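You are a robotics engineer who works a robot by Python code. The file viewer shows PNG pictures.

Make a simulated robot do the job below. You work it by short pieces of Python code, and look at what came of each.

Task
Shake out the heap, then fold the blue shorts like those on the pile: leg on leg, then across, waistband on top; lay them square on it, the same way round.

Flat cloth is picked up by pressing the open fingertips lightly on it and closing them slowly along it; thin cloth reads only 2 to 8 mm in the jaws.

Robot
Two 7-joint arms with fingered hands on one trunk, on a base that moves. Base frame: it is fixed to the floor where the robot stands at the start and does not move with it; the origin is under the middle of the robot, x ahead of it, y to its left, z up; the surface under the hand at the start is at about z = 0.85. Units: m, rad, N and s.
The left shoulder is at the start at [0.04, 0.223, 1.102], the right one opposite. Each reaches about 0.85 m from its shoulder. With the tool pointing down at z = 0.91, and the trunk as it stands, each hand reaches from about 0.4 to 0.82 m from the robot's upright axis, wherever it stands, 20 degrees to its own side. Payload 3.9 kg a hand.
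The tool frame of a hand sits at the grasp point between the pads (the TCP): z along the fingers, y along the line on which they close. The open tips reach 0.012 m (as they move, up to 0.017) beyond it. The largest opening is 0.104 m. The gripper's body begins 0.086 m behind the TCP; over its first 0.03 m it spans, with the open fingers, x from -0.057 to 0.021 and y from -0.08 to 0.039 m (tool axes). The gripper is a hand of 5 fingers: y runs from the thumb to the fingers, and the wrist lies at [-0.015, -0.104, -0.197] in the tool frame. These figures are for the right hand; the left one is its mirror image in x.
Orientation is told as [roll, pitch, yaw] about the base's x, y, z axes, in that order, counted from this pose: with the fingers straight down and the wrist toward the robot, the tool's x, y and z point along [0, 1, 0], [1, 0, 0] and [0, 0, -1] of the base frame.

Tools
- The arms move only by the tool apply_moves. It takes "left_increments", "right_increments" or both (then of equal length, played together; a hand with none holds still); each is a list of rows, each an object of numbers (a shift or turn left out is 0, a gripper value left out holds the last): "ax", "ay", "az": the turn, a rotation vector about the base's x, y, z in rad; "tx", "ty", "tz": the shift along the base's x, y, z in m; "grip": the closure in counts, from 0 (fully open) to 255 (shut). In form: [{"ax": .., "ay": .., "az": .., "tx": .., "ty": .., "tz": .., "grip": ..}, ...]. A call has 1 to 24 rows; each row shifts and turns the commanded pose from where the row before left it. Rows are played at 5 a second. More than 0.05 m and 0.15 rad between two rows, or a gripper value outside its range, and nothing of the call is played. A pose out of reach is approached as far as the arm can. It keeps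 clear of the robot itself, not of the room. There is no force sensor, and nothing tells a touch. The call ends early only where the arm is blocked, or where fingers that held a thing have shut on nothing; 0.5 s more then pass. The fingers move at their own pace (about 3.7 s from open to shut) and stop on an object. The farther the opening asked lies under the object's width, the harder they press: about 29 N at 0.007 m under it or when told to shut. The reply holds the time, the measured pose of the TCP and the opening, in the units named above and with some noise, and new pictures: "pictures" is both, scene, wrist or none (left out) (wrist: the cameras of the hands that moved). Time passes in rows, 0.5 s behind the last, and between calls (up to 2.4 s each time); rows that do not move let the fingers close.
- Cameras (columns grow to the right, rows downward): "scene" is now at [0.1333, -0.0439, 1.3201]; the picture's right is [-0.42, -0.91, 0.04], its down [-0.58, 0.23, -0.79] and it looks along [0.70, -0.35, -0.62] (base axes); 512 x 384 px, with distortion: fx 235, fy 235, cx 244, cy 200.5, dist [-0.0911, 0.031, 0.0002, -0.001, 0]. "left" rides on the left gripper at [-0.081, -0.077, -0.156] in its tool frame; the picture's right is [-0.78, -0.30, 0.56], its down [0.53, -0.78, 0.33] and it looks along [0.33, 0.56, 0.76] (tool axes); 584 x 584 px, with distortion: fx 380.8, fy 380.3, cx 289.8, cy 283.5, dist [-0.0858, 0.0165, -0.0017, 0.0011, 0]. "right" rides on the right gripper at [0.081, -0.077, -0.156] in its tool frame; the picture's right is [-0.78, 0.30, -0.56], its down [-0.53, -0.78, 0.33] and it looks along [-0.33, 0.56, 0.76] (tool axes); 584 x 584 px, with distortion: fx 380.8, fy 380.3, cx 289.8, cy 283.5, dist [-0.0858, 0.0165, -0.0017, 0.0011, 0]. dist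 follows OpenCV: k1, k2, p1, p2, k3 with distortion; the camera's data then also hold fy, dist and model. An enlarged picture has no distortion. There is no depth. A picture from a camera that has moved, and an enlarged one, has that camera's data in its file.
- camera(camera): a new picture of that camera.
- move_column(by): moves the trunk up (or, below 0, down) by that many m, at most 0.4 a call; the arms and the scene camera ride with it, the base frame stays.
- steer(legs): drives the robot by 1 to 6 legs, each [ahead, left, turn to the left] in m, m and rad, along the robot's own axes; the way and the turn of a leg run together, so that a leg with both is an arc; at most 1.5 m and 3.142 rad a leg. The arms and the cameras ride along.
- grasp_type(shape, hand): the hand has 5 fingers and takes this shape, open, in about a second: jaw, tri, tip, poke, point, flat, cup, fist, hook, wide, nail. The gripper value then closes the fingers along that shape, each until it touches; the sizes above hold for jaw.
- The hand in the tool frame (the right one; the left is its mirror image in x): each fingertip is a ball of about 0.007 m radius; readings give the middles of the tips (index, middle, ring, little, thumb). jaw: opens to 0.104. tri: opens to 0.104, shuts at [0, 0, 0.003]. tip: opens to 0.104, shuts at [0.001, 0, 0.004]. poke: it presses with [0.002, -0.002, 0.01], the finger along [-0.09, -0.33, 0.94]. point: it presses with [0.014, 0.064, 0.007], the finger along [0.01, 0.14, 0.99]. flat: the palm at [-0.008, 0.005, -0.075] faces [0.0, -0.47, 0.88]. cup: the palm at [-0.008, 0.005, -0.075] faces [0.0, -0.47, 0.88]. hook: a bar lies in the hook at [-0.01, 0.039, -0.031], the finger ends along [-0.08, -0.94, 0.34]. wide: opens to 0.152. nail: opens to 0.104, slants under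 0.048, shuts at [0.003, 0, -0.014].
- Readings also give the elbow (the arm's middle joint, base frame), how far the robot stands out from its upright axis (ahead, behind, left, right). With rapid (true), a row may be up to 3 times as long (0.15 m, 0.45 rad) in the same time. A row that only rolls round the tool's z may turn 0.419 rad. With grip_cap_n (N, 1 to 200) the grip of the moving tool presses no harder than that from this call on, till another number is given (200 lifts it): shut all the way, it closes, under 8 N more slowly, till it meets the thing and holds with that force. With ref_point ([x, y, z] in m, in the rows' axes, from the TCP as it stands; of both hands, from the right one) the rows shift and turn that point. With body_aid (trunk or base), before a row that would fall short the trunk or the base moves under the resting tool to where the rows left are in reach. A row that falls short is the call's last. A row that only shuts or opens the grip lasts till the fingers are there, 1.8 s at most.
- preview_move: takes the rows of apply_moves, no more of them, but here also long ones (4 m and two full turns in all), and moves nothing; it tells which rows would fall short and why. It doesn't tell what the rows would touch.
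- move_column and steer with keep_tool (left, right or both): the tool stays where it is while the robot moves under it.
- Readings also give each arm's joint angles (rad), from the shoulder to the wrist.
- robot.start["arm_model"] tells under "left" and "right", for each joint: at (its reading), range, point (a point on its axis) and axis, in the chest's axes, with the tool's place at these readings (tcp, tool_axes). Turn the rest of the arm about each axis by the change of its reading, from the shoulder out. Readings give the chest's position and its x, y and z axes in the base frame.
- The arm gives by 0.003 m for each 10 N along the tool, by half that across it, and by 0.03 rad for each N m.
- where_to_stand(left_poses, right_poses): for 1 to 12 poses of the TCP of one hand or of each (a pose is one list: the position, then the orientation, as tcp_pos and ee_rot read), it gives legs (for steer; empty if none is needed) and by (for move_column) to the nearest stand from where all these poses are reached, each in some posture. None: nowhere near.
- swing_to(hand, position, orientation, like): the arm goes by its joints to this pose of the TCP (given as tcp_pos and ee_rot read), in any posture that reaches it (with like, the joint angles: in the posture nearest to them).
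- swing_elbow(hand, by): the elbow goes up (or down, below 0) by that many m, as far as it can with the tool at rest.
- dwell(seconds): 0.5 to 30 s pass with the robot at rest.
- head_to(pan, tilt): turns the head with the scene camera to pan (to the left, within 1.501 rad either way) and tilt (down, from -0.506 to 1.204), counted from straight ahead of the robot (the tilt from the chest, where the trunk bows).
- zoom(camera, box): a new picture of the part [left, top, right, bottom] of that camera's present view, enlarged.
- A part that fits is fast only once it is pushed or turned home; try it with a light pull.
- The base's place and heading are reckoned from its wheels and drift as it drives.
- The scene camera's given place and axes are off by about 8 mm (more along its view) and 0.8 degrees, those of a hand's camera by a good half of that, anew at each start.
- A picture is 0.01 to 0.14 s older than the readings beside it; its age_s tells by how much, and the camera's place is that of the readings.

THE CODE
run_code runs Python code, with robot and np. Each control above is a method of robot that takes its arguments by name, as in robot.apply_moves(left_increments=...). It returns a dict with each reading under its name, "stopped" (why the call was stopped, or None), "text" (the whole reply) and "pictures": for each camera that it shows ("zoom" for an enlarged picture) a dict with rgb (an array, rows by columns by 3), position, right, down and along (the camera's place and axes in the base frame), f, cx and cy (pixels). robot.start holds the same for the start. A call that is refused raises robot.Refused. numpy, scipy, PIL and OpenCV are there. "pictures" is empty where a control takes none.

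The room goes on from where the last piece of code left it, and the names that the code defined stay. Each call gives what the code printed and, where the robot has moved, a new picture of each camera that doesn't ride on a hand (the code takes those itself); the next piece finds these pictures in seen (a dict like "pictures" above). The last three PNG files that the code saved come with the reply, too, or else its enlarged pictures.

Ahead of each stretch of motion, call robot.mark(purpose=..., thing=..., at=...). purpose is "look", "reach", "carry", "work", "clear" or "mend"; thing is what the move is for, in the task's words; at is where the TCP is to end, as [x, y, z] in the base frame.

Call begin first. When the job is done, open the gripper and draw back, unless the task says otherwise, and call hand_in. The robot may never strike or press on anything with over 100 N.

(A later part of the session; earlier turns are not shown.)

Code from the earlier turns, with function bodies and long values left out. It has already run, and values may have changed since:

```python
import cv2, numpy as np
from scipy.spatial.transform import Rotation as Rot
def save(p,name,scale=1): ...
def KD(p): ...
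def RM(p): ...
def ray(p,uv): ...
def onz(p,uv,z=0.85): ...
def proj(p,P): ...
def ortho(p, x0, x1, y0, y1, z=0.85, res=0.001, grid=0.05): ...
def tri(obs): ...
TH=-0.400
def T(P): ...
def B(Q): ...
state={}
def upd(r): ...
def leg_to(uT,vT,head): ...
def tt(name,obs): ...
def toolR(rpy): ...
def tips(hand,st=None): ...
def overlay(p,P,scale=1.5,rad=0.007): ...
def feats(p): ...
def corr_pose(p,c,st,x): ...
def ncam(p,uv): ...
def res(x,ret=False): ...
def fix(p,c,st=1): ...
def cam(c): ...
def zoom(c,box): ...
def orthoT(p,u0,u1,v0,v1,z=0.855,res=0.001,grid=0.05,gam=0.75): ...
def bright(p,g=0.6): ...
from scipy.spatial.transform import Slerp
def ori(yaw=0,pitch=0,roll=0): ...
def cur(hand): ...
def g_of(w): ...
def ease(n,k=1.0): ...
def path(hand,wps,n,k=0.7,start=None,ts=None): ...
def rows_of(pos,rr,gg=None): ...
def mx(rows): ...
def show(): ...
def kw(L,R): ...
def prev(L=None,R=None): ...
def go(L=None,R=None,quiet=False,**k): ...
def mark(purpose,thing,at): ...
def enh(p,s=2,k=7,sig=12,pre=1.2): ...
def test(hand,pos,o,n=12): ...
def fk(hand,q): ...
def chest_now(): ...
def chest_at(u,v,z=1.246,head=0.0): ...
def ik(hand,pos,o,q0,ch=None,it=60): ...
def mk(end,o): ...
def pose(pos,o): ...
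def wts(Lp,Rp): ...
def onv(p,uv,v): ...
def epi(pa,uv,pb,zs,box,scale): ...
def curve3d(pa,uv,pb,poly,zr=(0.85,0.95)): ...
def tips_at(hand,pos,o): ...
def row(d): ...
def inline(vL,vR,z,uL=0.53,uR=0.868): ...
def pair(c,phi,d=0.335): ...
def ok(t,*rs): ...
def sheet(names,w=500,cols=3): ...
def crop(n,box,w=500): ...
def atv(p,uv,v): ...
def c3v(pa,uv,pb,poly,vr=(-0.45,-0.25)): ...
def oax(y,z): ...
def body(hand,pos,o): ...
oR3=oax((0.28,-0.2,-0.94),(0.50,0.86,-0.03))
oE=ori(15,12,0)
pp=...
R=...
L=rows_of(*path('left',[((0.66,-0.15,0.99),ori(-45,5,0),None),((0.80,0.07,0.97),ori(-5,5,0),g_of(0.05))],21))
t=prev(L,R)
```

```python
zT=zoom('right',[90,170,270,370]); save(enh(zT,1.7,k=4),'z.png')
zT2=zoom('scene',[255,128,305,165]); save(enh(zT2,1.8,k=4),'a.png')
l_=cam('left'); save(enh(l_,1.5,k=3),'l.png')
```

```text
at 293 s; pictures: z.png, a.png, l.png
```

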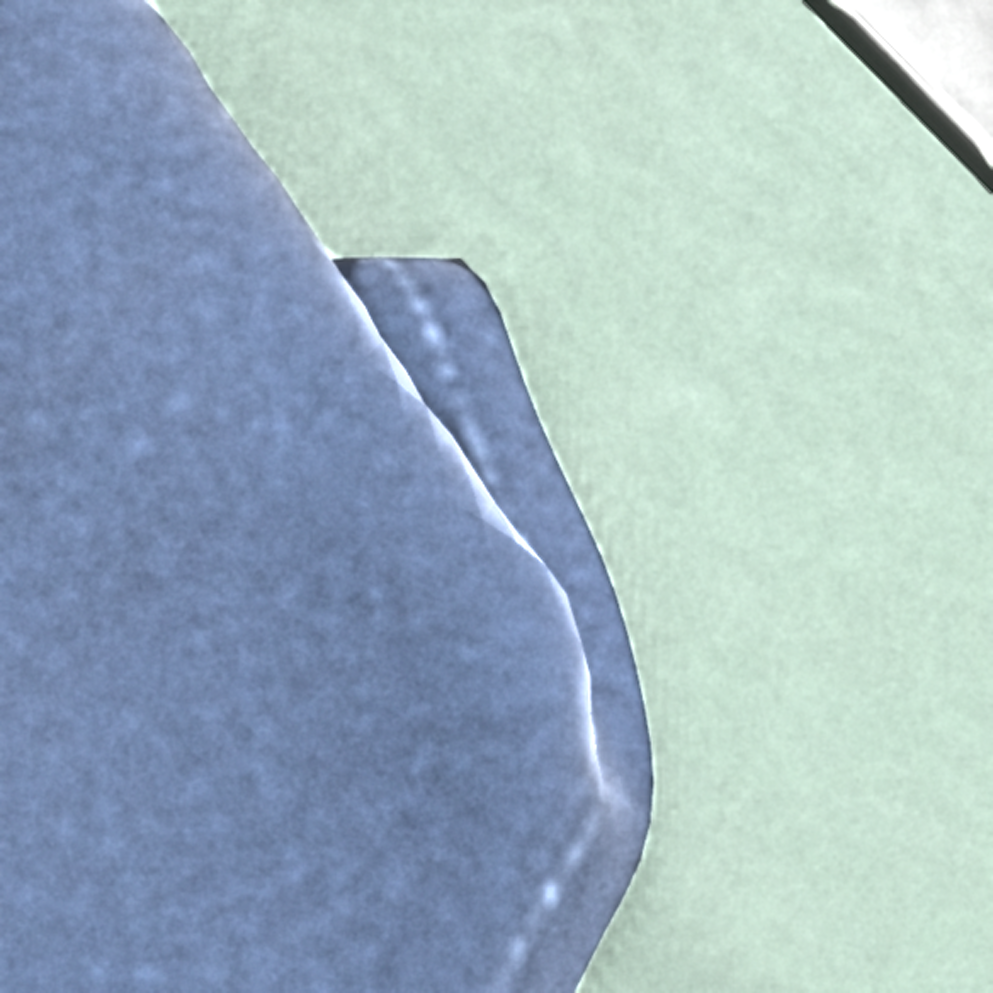

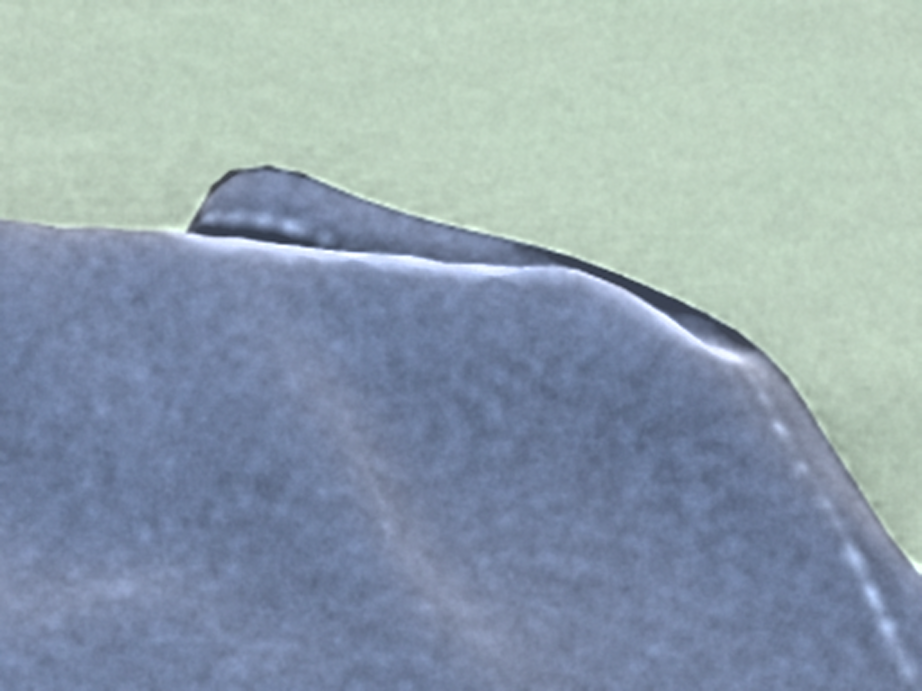

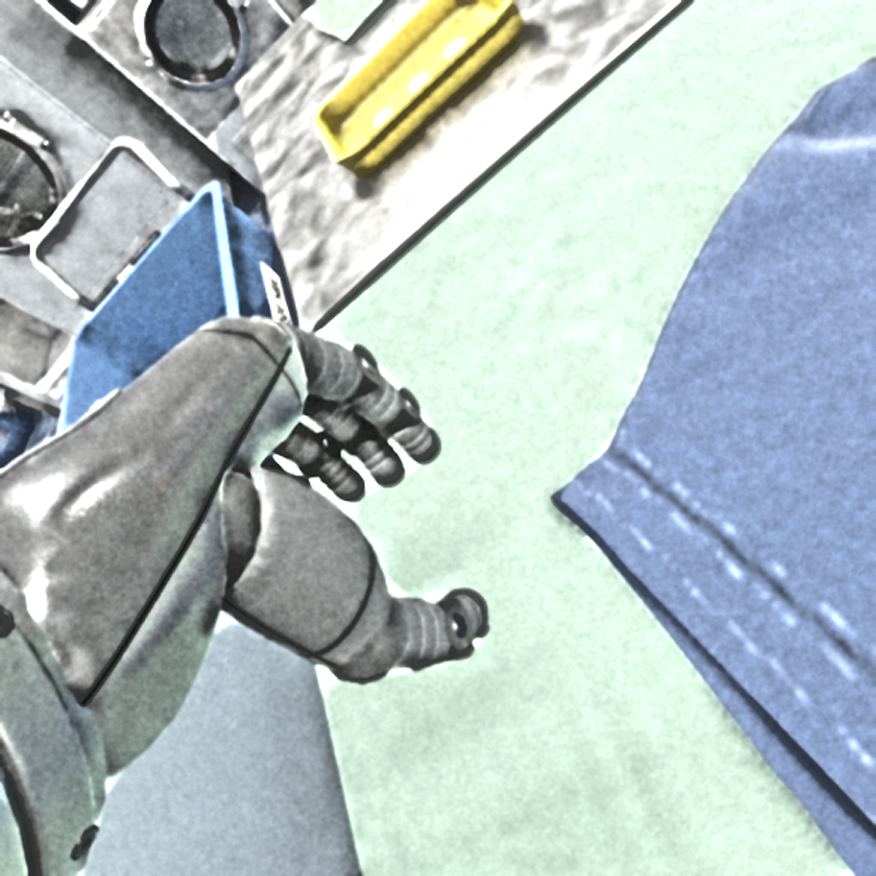

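```python
tt('tip',[(zT,(462,260),1.7),(zT2,(232,170),1.8)])
tt('tip2',[(zT,(487,282),1.7),(zT2,(268,166),1.8)])
tt('kink',[(zT,(566,597),1.7),(zT2,(572,267),1.8)])
tt('apex',[(zT,(605,795),1.7),(zT2,(735,358),1.8)])
top=np.array([(0,220),(190,235),(400,257),(480,267),(572,267),(640,297),(710,345)])/1.8
for uv in [(230,110),(332,260),(420,398),(500,505)]: print('fold',curve3d(zT,np.array(uv)/1.7,zT2,top,(0.85,0.92)))
hem=np.array([(268,166),(305,173),(400,210),(540,248),(650,290),(740,335),(790,380)])/1.8
for uv in [(500,315),(540,420),(600,555),(640,680),(653,790)]: print('hem',curve3d(zT,np.array(uv)/1.7,zT2,hem,(0.85,0.92)))
seam=np.array([(187,232),(210,190),(232,170)])/1.8
for uv in [(400,258),(430,259)]: print('seam',curve3d(zT,np.array(uv)/1.7,zT2,seam,(0.85,0.92)))
zW=zoom('left',[330,250,480,400]); zW2=zoom('scene',[160,150,210,188])
save(enh(zW,1.5,k=3),'l.png'); save(enh(zW2,1.6,k=3),'a.png')
```

```text
tip [ 0.9581 -0.3071  0.8578] [0.0011 0.0011]
tip2 [ 0.9557 -0.3139  0.8604] [0.0013 0.0013]
kink [ 0.9099 -0.367   0.8661] [0.0001 0.0001]
apex [ 0.8893 -0.3958  0.8586] [0.001 0.001]
fold (array([ 0.9458, -0.261 ,  0.8584]), np.float64(0.2))
fold (array([ 0.9327, -0.2952,  0.8623]), np.float64(0.2))
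fold (array([ 0.9206, -0.3247,  0.8654]), np.float64(0.3))
fold (array([ 0.9189, -0.3471,  0.8611]), np.float64(0.1))
hem (array([ 0.959 , -0.3186,  0.8547]), np.float64(0.1))
hem (array([ 0.9493, -0.3386,  0.8514]), np.float64(0.3))
hem (array([ 0.936, -0.365,  0.85 ]), np.float64(0.6))
hem (array([ 0.9206, -0.3866,  0.85  ]), np.float64(1.6))
hem (array([ 0.9042, -0.4017,  0.8502]), np.float64(0.1))
seam (array([ 0.9484, -0.3001,  0.8582]), np.float64(0.1))
seam (array([ 0.9507, -0.3041,  0.8612]), np.float64(0.1))
at 293 s; pictures: l.png, a.png
```

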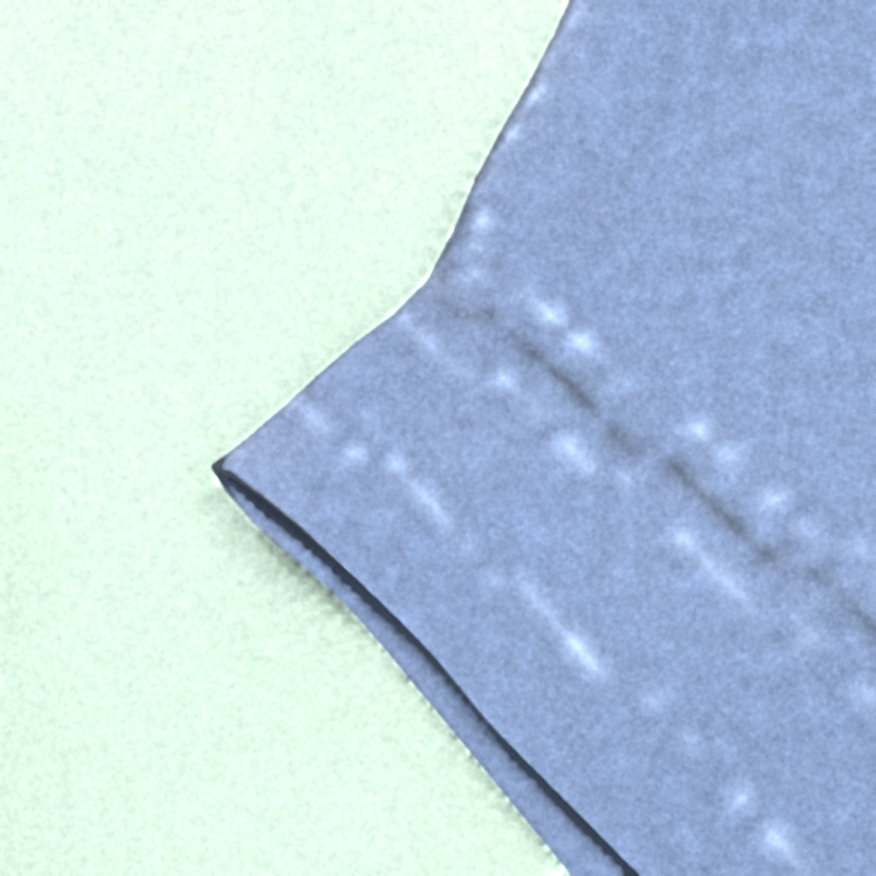

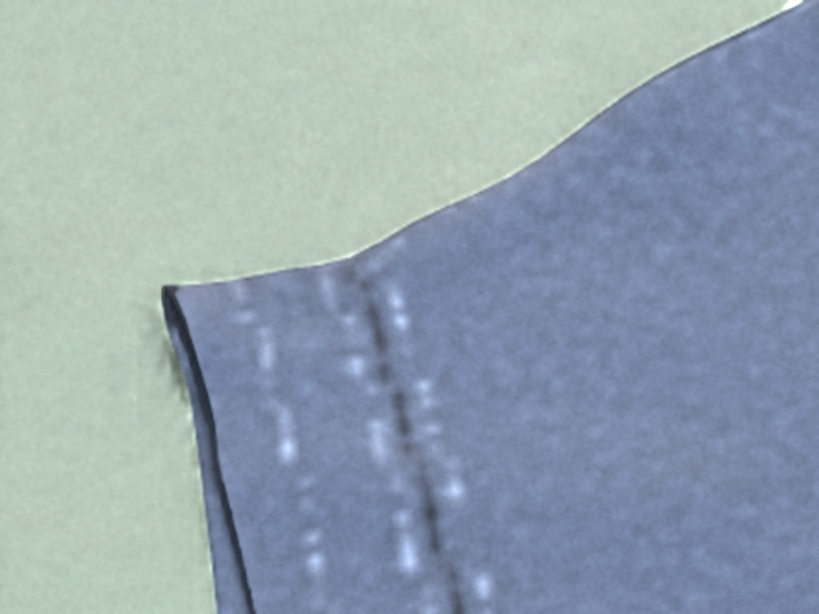

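```python
print(state['stands out'])
b0=np.array([0.2099,-0.1269,0])
def tb(hand,base,wps,n=20):
    sh=b0-np.array([base[0],base[1],0])
    rows=rows_of(*path(hand,[(np.array(p)+sh,o) for p,o in wps],n))
    return robot.preview_move(**{hand+'_increments':rows})['text'].split('\n')[0][:150]
for base in [(0.26,-0.17),(0.28,-0.17),(0.28,-0.12),(0.295,-0.17)]:
    print(base)
    for p,o in [((0.948,-0.315,0.86),ori(65,3,0)),((0.948,-0.315,0.86),ori(65,3,-15)),((0.948,-0.315,0.86),ori(55,3,-15)),((1.0,-0.392,0.87),ori(5,5,0)),((1.0,-0.392,0.87),ori(5,20,0))]:
        print('  R',p,np.round(o.as_euler('xyz',degrees=True)),tb('right',base,[(p,o)]))
    print('  L',tb('left',base,[((0.84,0.03,0.86),ori(5,3,0))]))
```

```text
[0.66, 0.32, 0.5, 0.51]
(0.26, -0.17)
  R (0.948, -0.315, 0.86) [ 0. -3. 65.] right hand would fall short: row 15, 16, 17, 18, 19, 20 (row 15: the arm is stretched; short by 0.006 m and 0.017 rad; the last pose is in reach with 
  R (0.948, -0.315, 0.86) [-15.  -3.  65.] every row is in reach
  R (0.948, -0.315, 0.86) [-15.  -3.  55.] every row is in reach
  R (1.0, -0.392, 0.87) [ 0. -5.  5.] right hand would fall short: row 19, 20 (row 19: the arm is stretched; short by 0.005 m and 0.0 rad; the last pose is in reach with the trunk moved by
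  R (1.0, -0.392, 0.87) [  0. -20.   5.] every row is in reach
  L every row is in reach
(0.28, -0.17)
  R (0.948, -0.315, 0.86) [ 0. -3. 65.] right hand would fall short: row 17, 18, 19, 20 (row 17: the arm is stretched; short by 0.009 m and 0.035 rad; the last pose is in reach with the trun
  R (0.948, -0.315, 0.86) [-15.  -3.  65.] every row is in reach
  R (0.948, -0.315, 0.86) [-15.  -3.  55.] every row is in reach
  R (1.0, -0.392, 0.87) [ 0. -5.  5.] every row is in reach
  R (1.0, -0.392, 0.87) [  0. -20.   5.] every row is in reach
  L every row is in reach
(0.28, -0.12)
  R (0.948, -0.315, 0.86) [ 0. -3. 65.] right hand would fall short: row 16, 17, 18, 19 (row 16: the arm is stretched; short by 0.005 m and 0.017 rad; the last pose is in reach with the trun
  R (0.948, -0.315, 0.86) [-15.  -3.  65.] every row is in reach
  R (0.948, -0.315, 0.86) [-15.  -3.  55.] every row is in reach
  R (1.0, -0.392, 0.87) [ 0. -5.  5.] every row is in reach
  R (1.0, -0.392, 0.87) [  0. -20.   5.] every row is in reach
  L every row is in reach
(0.295, -0.17)
  R (0.948, -0.315, 0.86) [ 0. -3. 65.] right hand would fall short: row 19 (row 19: the arm is stretched; short by 0.005 m and 0.017 rad; the last pose is in reach with the trunk moved by -
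  R (0.948, -0.315, 0.86) [-15.  -3.  65.] every row is in reach
  R (0.948, -0.315, 0.86) [-15.  -3.  55.] every row is in reach
  R (1.0, -0.392, 0.87) [ 0. -5.  5.] every row is in reach
  R (1.0, -0.392, 0.87) [  0. -20.   5.] every row is in reach
  L every row is in reach
at 293 s; pictures: scene
```

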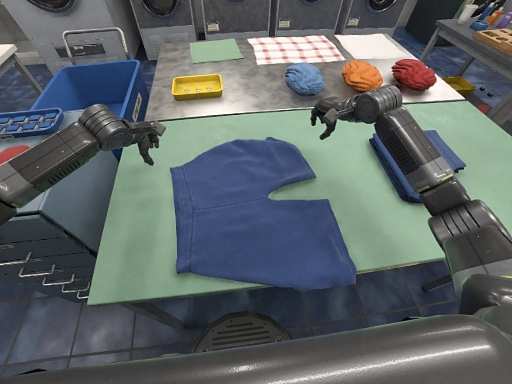

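```python
mark('reach','blue shorts, far waist corner and far hem corner',(0.948,-0.315,0.86))
upd(robot.steer(legs=[leg_to(0.268,-0.155,TH)])); show()
zT=zoom('right',[0,100,330,430]); save(enh(zT,1.5,k=4),'z.png')
zW=zoom('left',[300,250,560,510]); save(enh(zW,1.5,k=3),'l.png')
z=zoom('scene',[100,90,400,330]); save(orthoT(z,0.35,1.05,-0.55,0.15,res=0.0008),'o.png')
```

```text
left [0.8599 0.0376 0.9695] yaw -5.1 pitch 5.0 roll -0.2 w 0.0501 q [1.18, 0.737, -1.276, 1.585, 0.756, -1.059, 0.852] elb [0.5146 0.2697 1.156 ]
right [ 0.8772 -0.4624  0.9896] yaw 14.6 pitch 12.0 roll 0.4 w 0.0384 q [0.771, 0.737, -0.532, 1.482, 0.876, -1.025, 0.089] elb [ 0.4596 -0.5939  1.082 ]
base [ 0.2621 -0.1582] -0.002 chest [ 0.2377 -0.1586  1.2489] [-0.363, 0.028] stopped None t 295.0
at 295 s; pictures: scene, z.png, l.png, o.png
```

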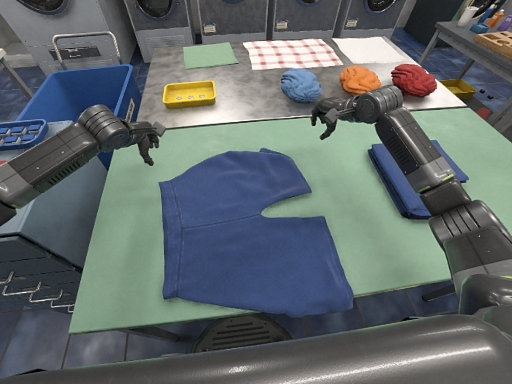

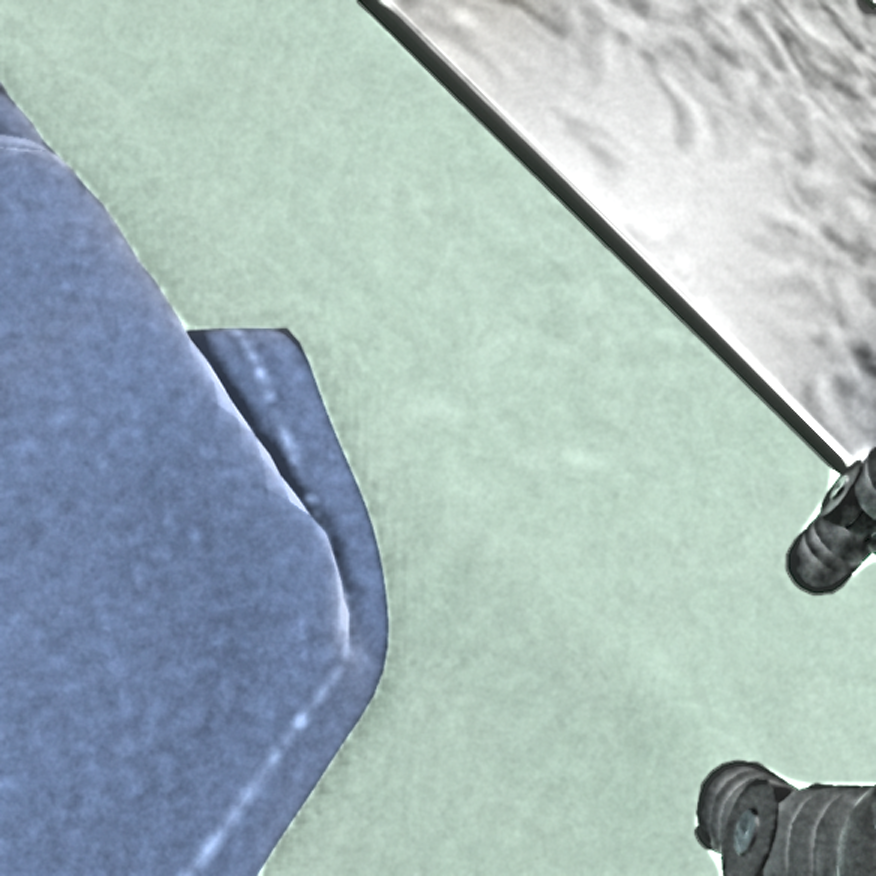

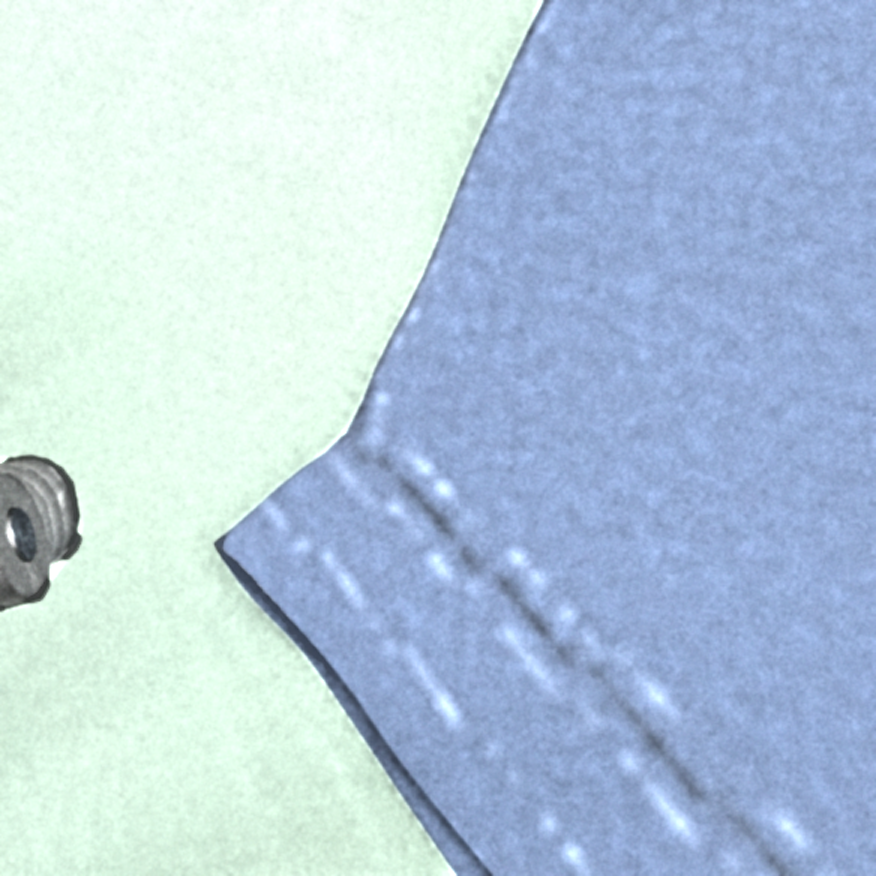

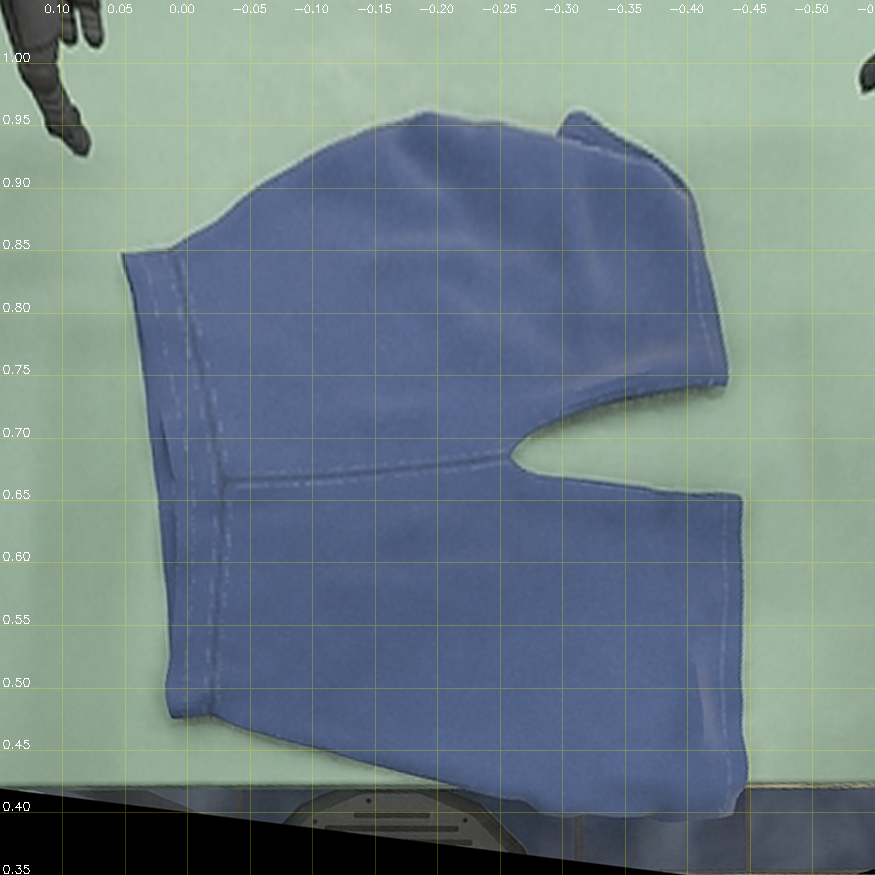

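```python
zW2=zoom('scene',[150,165,200,203]); zT2=zoom('scene',[250,138,300,175])
save(enh(zW2,1.6,k=3),'a.png'); save(enh(zT2,1.6,k=3),'b.png')
for zz in (0.855,0.86):
    print(T(onz(zT,np.array([(288,329),(302,343),(188,330),(240,410),(310,512),(345,460),(380,550)])/1.5,zz)))
    print(T(onz(zW,np.array([(216,542),(348,432),(410,320),(330,670)])/1.5,zz)))
```

```text
[[ 0.9615 -0.3054  0.855 ]
 [ 0.9612 -0.3116  0.855 ]
 [ 0.9361 -0.2913  0.855 ]
 [ 0.9274 -0.3201  0.855 ]
 [ 0.9173 -0.3568  0.855 ]
 [ 0.9388 -0.3504  0.855 ]
 [ 0.9232 -0.3786  0.855 ]]
[[ 0.8473  0.0519  0.855 ]
 [ 0.8526  0.0127  0.855 ]
 [ 0.8664 -0.0125  0.855 ]
 [ 0.8131  0.0417  0.855 ]]
[[ 0.9577 -0.3074  0.86  ]
 [ 0.9573 -0.3135  0.86  ]
 [ 0.9328 -0.2936  0.86  ]
 [ 0.9242 -0.3219  0.86  ]
 [ 0.9143 -0.3578  0.86  ]
 [ 0.9354 -0.3515  0.86  ]
 [ 0.9201 -0.3792  0.86  ]]
[[ 0.8456  0.0502  0.86  ]
 [ 0.8508  0.0117  0.86  ]
 [ 0.8643 -0.0129  0.86  ]
 [ 0.8121  0.0402  0.86  ]]
at 295 s; pictures: a.png, b.png
```

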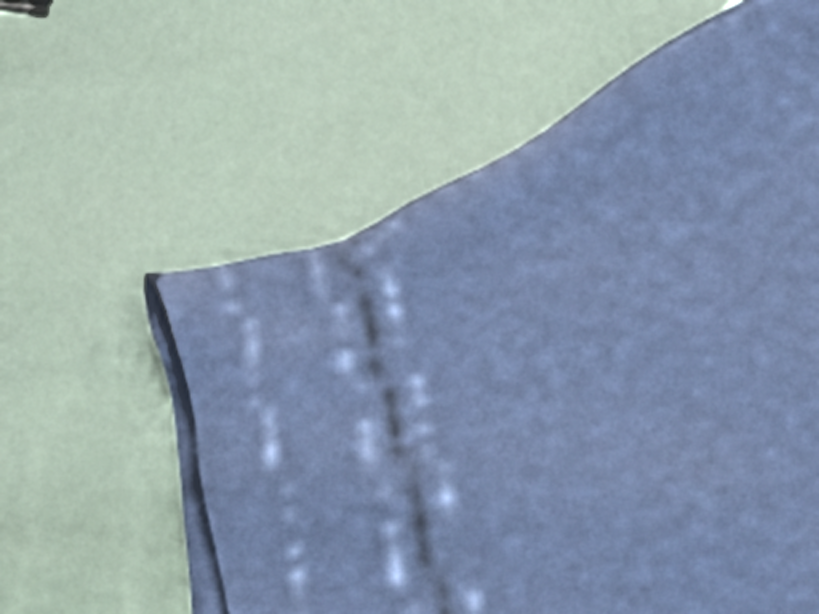

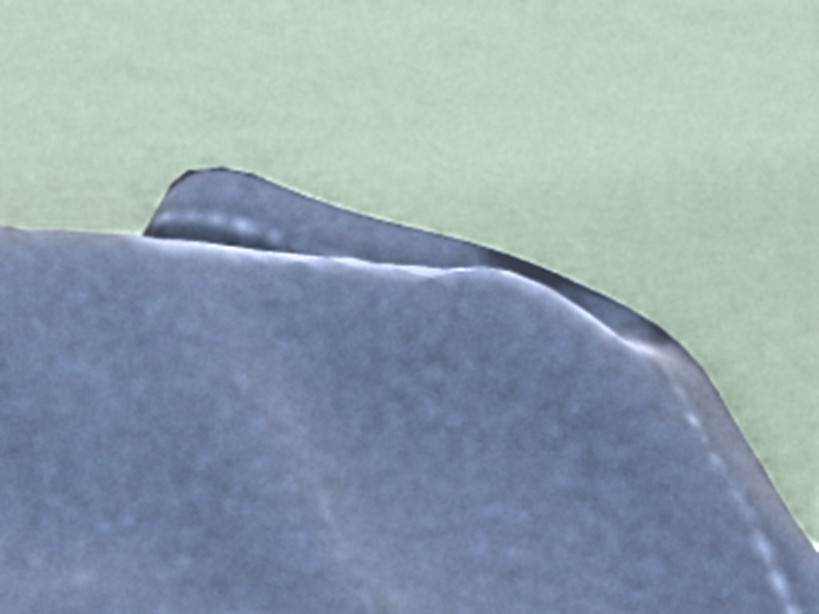

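```python
oRt=ori(65,-4,-15); oLw=ori(7,-3,0)
pR=np.array([0.949,-0.3055,0.860]); pL=np.array([0.846,0.028,0.860])
R=rows_of(*path('right',[((0.935,-0.335,0.925),ori(58,-2,-13),g_of(0.028)),(pR+[0,0,0.018],oRt,None),(pR,oRt,None)],13,ts=[0.72,0.93,1]))
L=rows_of(*path('left',[(pL+[0,0,0.03],oLw,g_of(0.029)),(pL,oLw,None)],13))
t=prev(L,R)
if ok(t,L,R):
    go(L,R)
    print(T(tips('right'))[[0,4]],T(tips('left'))[[0,1,4]])
    zT=zoom('right',[170,230,400,460]); save(enh(zT,1.5,k=3),'z.png')
    zW=zoom('left',[190,230,420,460]); save(enh(zW,1.5,k=3),'l.png')
```

```text
every row is in reach [(np.float64(0.0119), np.float64(0.037)), (np.float64(0.0257), np.float64(0.12))]
left [0.8467 0.0293 0.8635] yaw 6.8 pitch -2.6 roll -0.0 w 0.0288 q [1.056, 0.588, -1.326, 1.393, 0.637, -1.1, 1.061] elb [0.525  0.2296 1.113 ]
right [ 0.9502 -0.3028  0.8633] yaw 64.9 pitch -3.6 roll -15.2 w 0.0261 q [1.197, 0.052, -0.737, 0.222, 1.203, -0.902, -1.353] elb [ 0.5844 -0.3859  1.143 ]
base [ 0.2618 -0.1581] -0.002 chest [ 0.2355 -0.1568  1.2492] [-0.363, 0.028] stopped None t 298.1
[[ 0.9579 -0.2882  0.8593]
 [ 0.9412 -0.3241  0.8616]] [[0.8682 0.0261 0.8588]
 [0.8661 0.0425 0.8579]
 [0.8229 0.0269 0.8615]]
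at 298 s; pictures: scene, z.png, l.png
```

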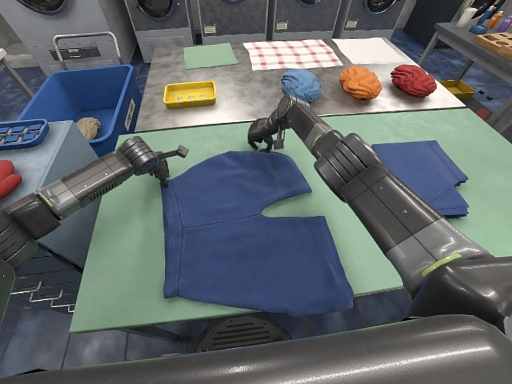

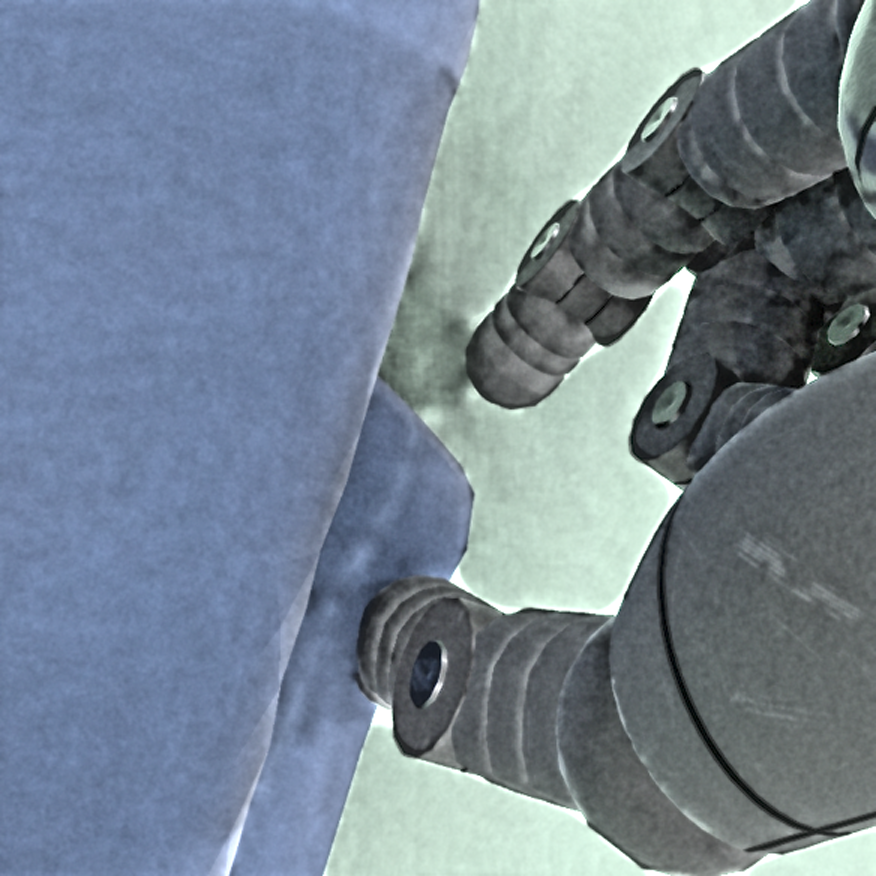

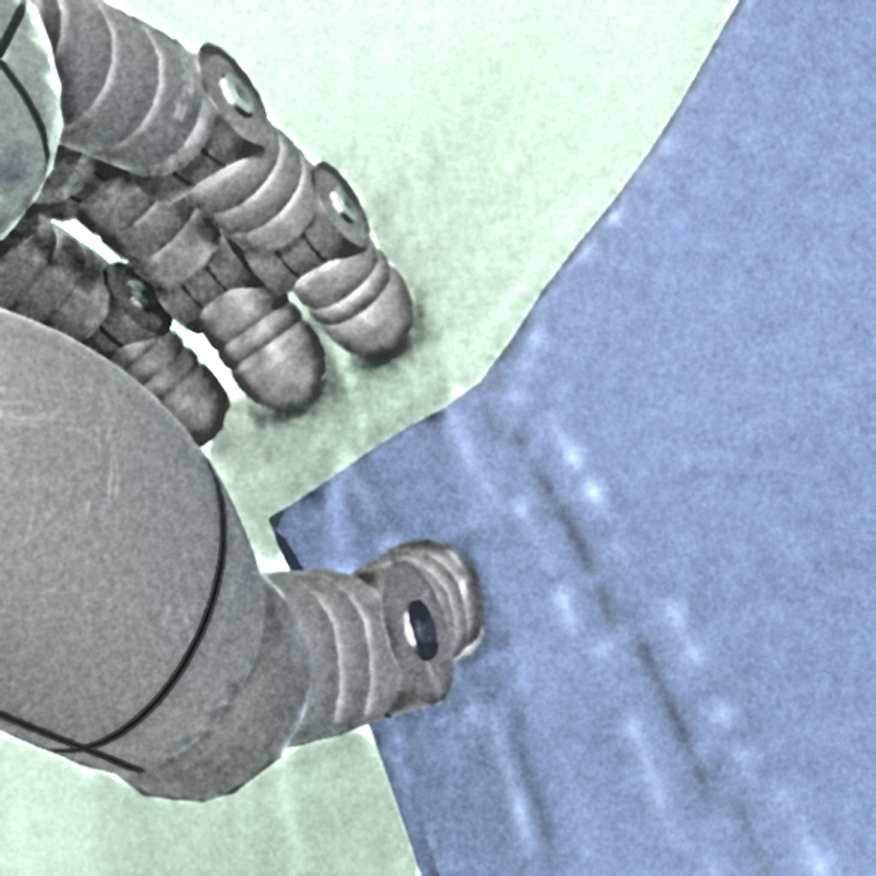

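```python
rows=[dict(grip=g) for g in (198,212,226,255)]
go(rows,rows)
print(T(tips('right'))[[0,4]],T(tips('left'))[[0,1,4]])
zT=zoom('right',[200,260,380,440]); save(enh(zT,1.5,k=3),'z.png')
zW=zoom('left',[200,260,380,440]); save(enh(zW,1.5,k=3),'l.png')
```

```text
left [0.8462 0.029  0.862 ] yaw 6.8 pitch -2.8 roll -0.0 w 0.0054 q [1.054, 0.588, -1.326, 1.395, 0.637, -1.101, 1.063] elb [0.5237 0.2301 1.113 ]
right [ 0.9509 -0.3031  0.8621] yaw 64.8 pitch -3.8 roll -15.2 w 0.0078 q [1.199, 0.051, -0.738, 0.22, 1.201, -0.901, -1.351] elb [ 0.5844 -0.3859  1.143 ]
base [ 0.2618 -0.1581] -0.002 chest [ 0.2366 -0.157   1.2491] [-0.363, 0.028] stopped None t 300.5
[[ 0.9529 -0.2964  0.8596]
 [ 0.9481 -0.309   0.8619]] [[0.8523 0.0177 0.8599]
 [0.8525 0.0403 0.859 ]
 [0.8483 0.028  0.8642]]
at 301 s; pictures: scene, z.png, l.png
```

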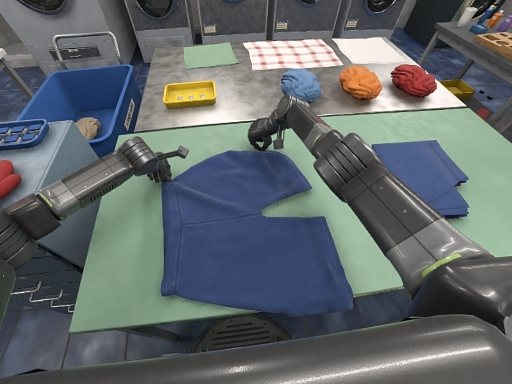

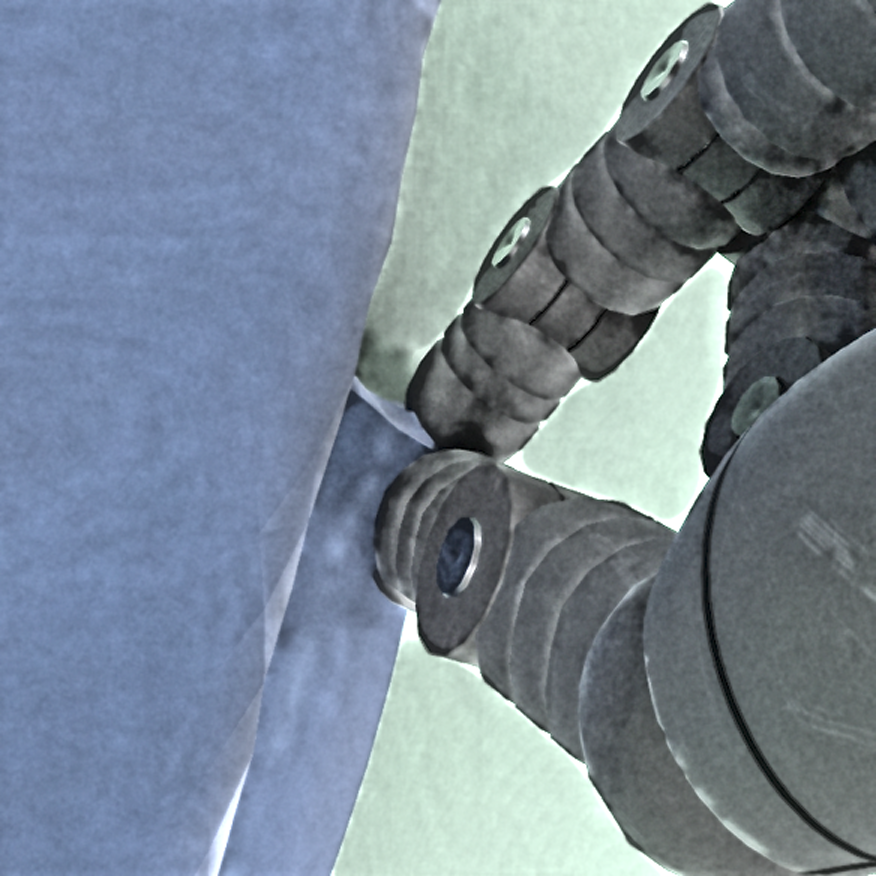

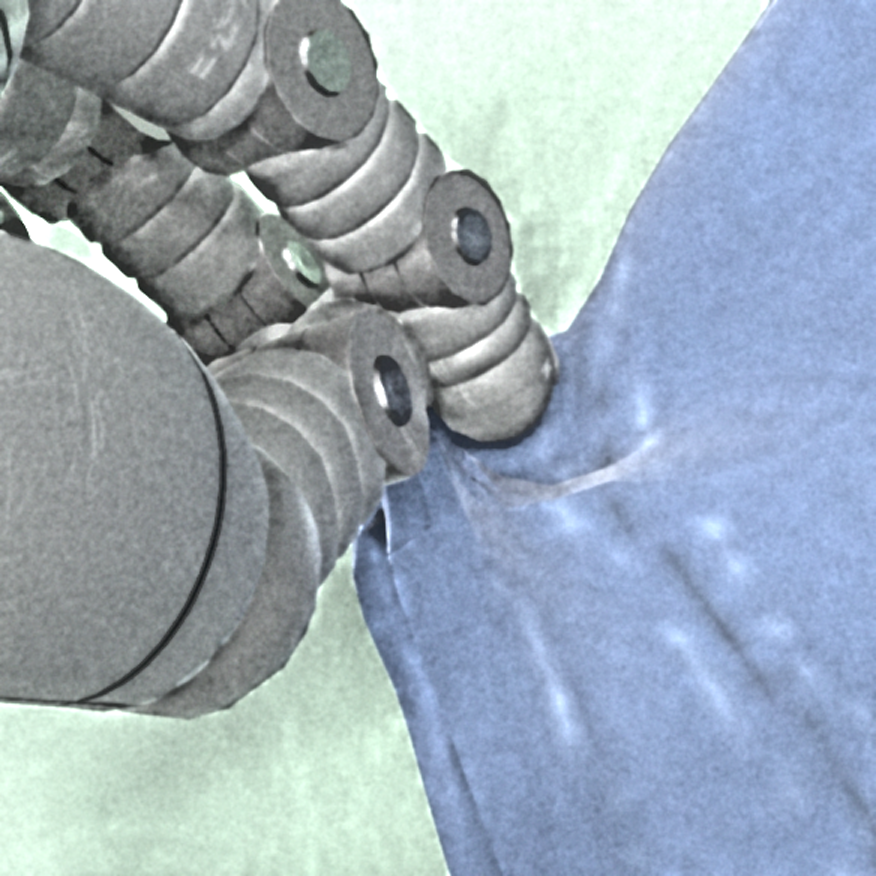

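```python
mark('work','blue shorts, far hem corner',(0.997,-0.392,0.878))
R=rows_of(*path('right',[((0.962,-0.315,0.876),ori(55,0,-13),None),((0.985,-0.35,0.88),ori(32,8,-8),None),((0.995,-0.39,0.88),ori(8,16,0),None)],11))
L=rows_of(*path('left',[((0.846,0.029,0.88),ori(7,3,0),None),((0.846,0.029,0.88),ori(7,3,0),None)],11,ts=[0.35,1]))
t=prev(L,R)
if ok(t,L,R):
    go(L,R)
    r_=cam('right'); save(enh(r_,1.5,k=3),'z.png')
    zW=zoom('left',[190,230,480,520]); save(enh(zW,1.5,k=3),'l.png')
    z=zoom('scene',[130,100,360,270]); save(enh(z,1.8,k=3),'a.png')
```

```text
every row is in reach [(np.float64(0.0058), np.float64(0.032)), (np.float64(0.0132), np.float64(0.133))]
left [0.8451 0.0287 0.8777] yaw 7.3 pitch 2.9 roll -0.1 w 0.0 q [1.037, 0.632, -1.323, 1.508, 0.515, -1.114, 1.162] elb [0.5155 0.2418 1.112 ]
right [ 0.9936 -0.3919  0.8775] yaw 8.4 pitch 15.8 roll 0.1 w 0.0 q [0.976, 0.309, -0.737, 0.698, 0.71, -0.555, 0.056] elb [ 0.5433 -0.4684  1.083 ]
base [ 0.2618 -0.1581] -0.002 chest [ 0.2377 -0.1577  1.2487] [-0.363, 0.029] stopped stopped in row 11 (right hand): the held thing left the tool; the commanded pose is now the measured one t 303.7
at 304 s; pictures: scene, z.png, l.png, a.png
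```

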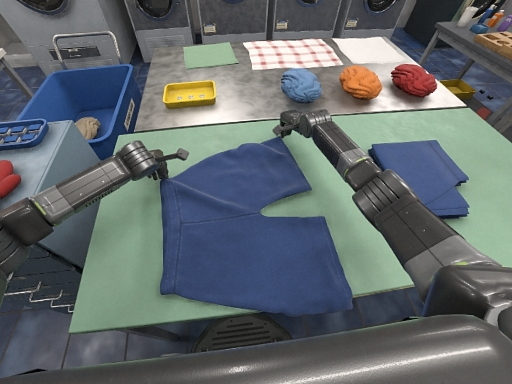

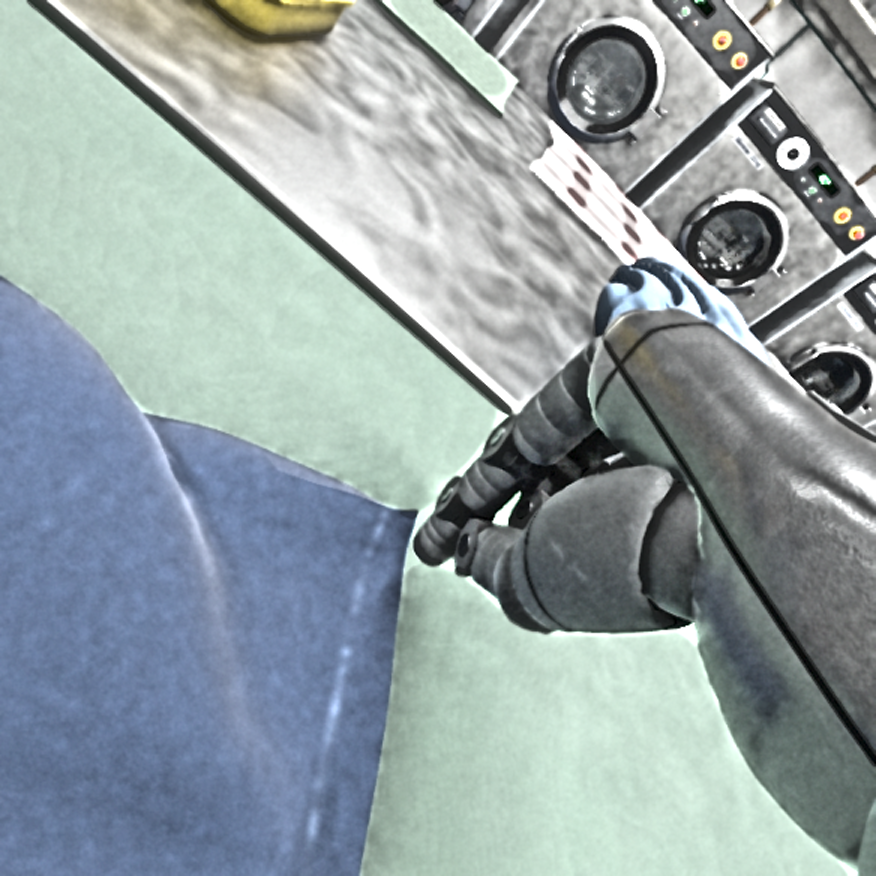

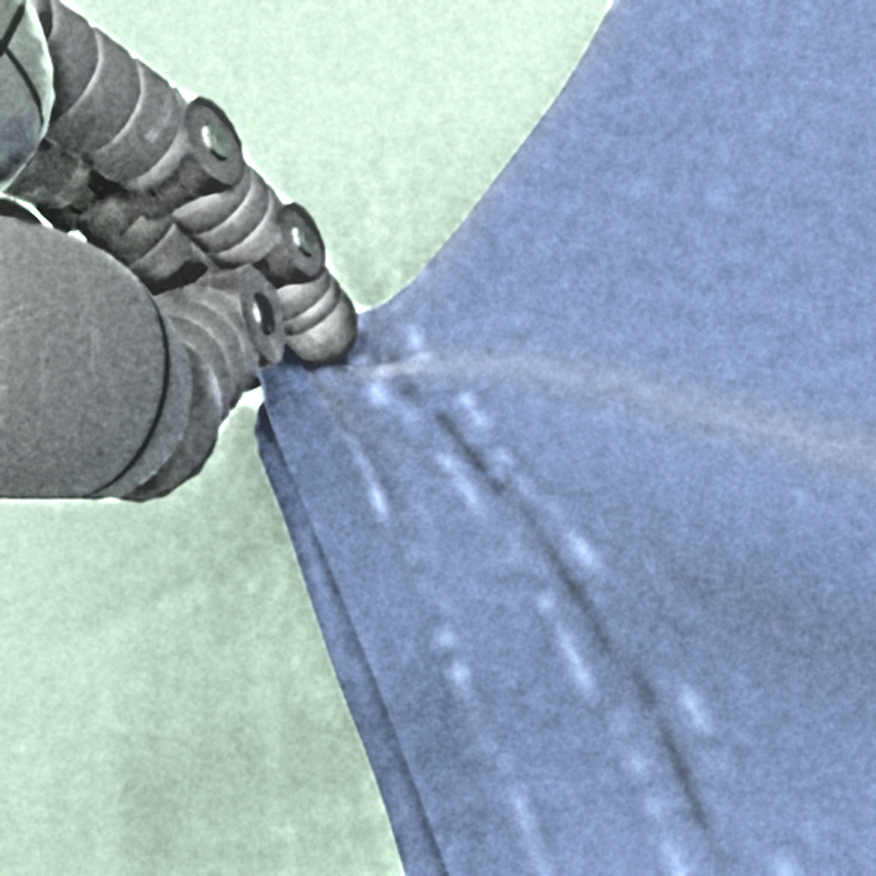

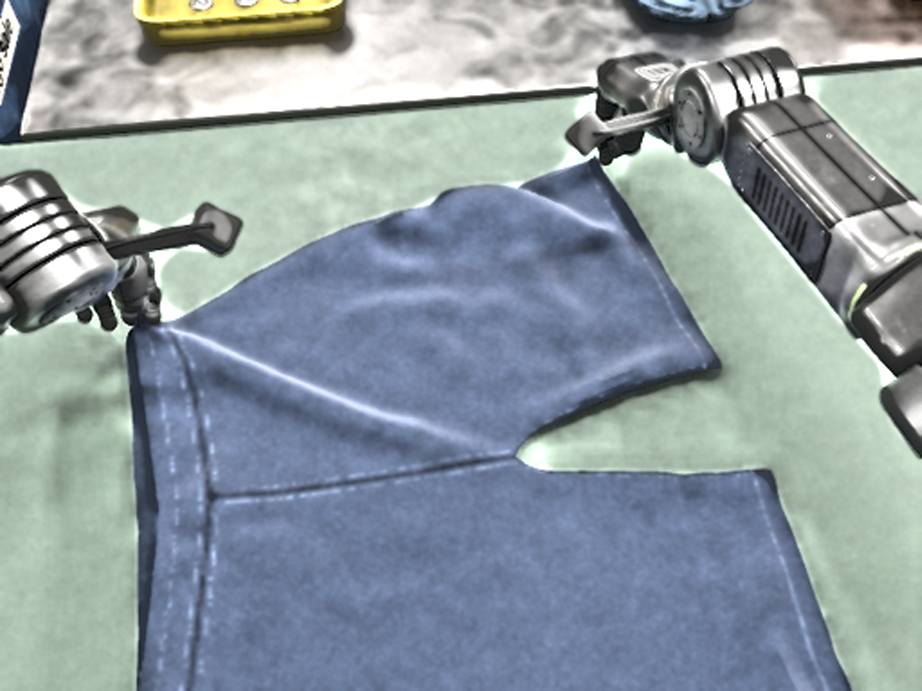

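```python
zT=zoom('right',[60,230,340,510]); save(enh(zT,1.7,k=4),'z.png')
zT2=zoom('scene',[235,128,305,180]); save(enh(zT2,1.8,k=4),'a.png')
zW=zoom('left',[230,280,340,390]); save(enh(zW,1.5,k=3),'l.png')
```

```text
at 304 s; pictures: z.png, a.png, l.png
```

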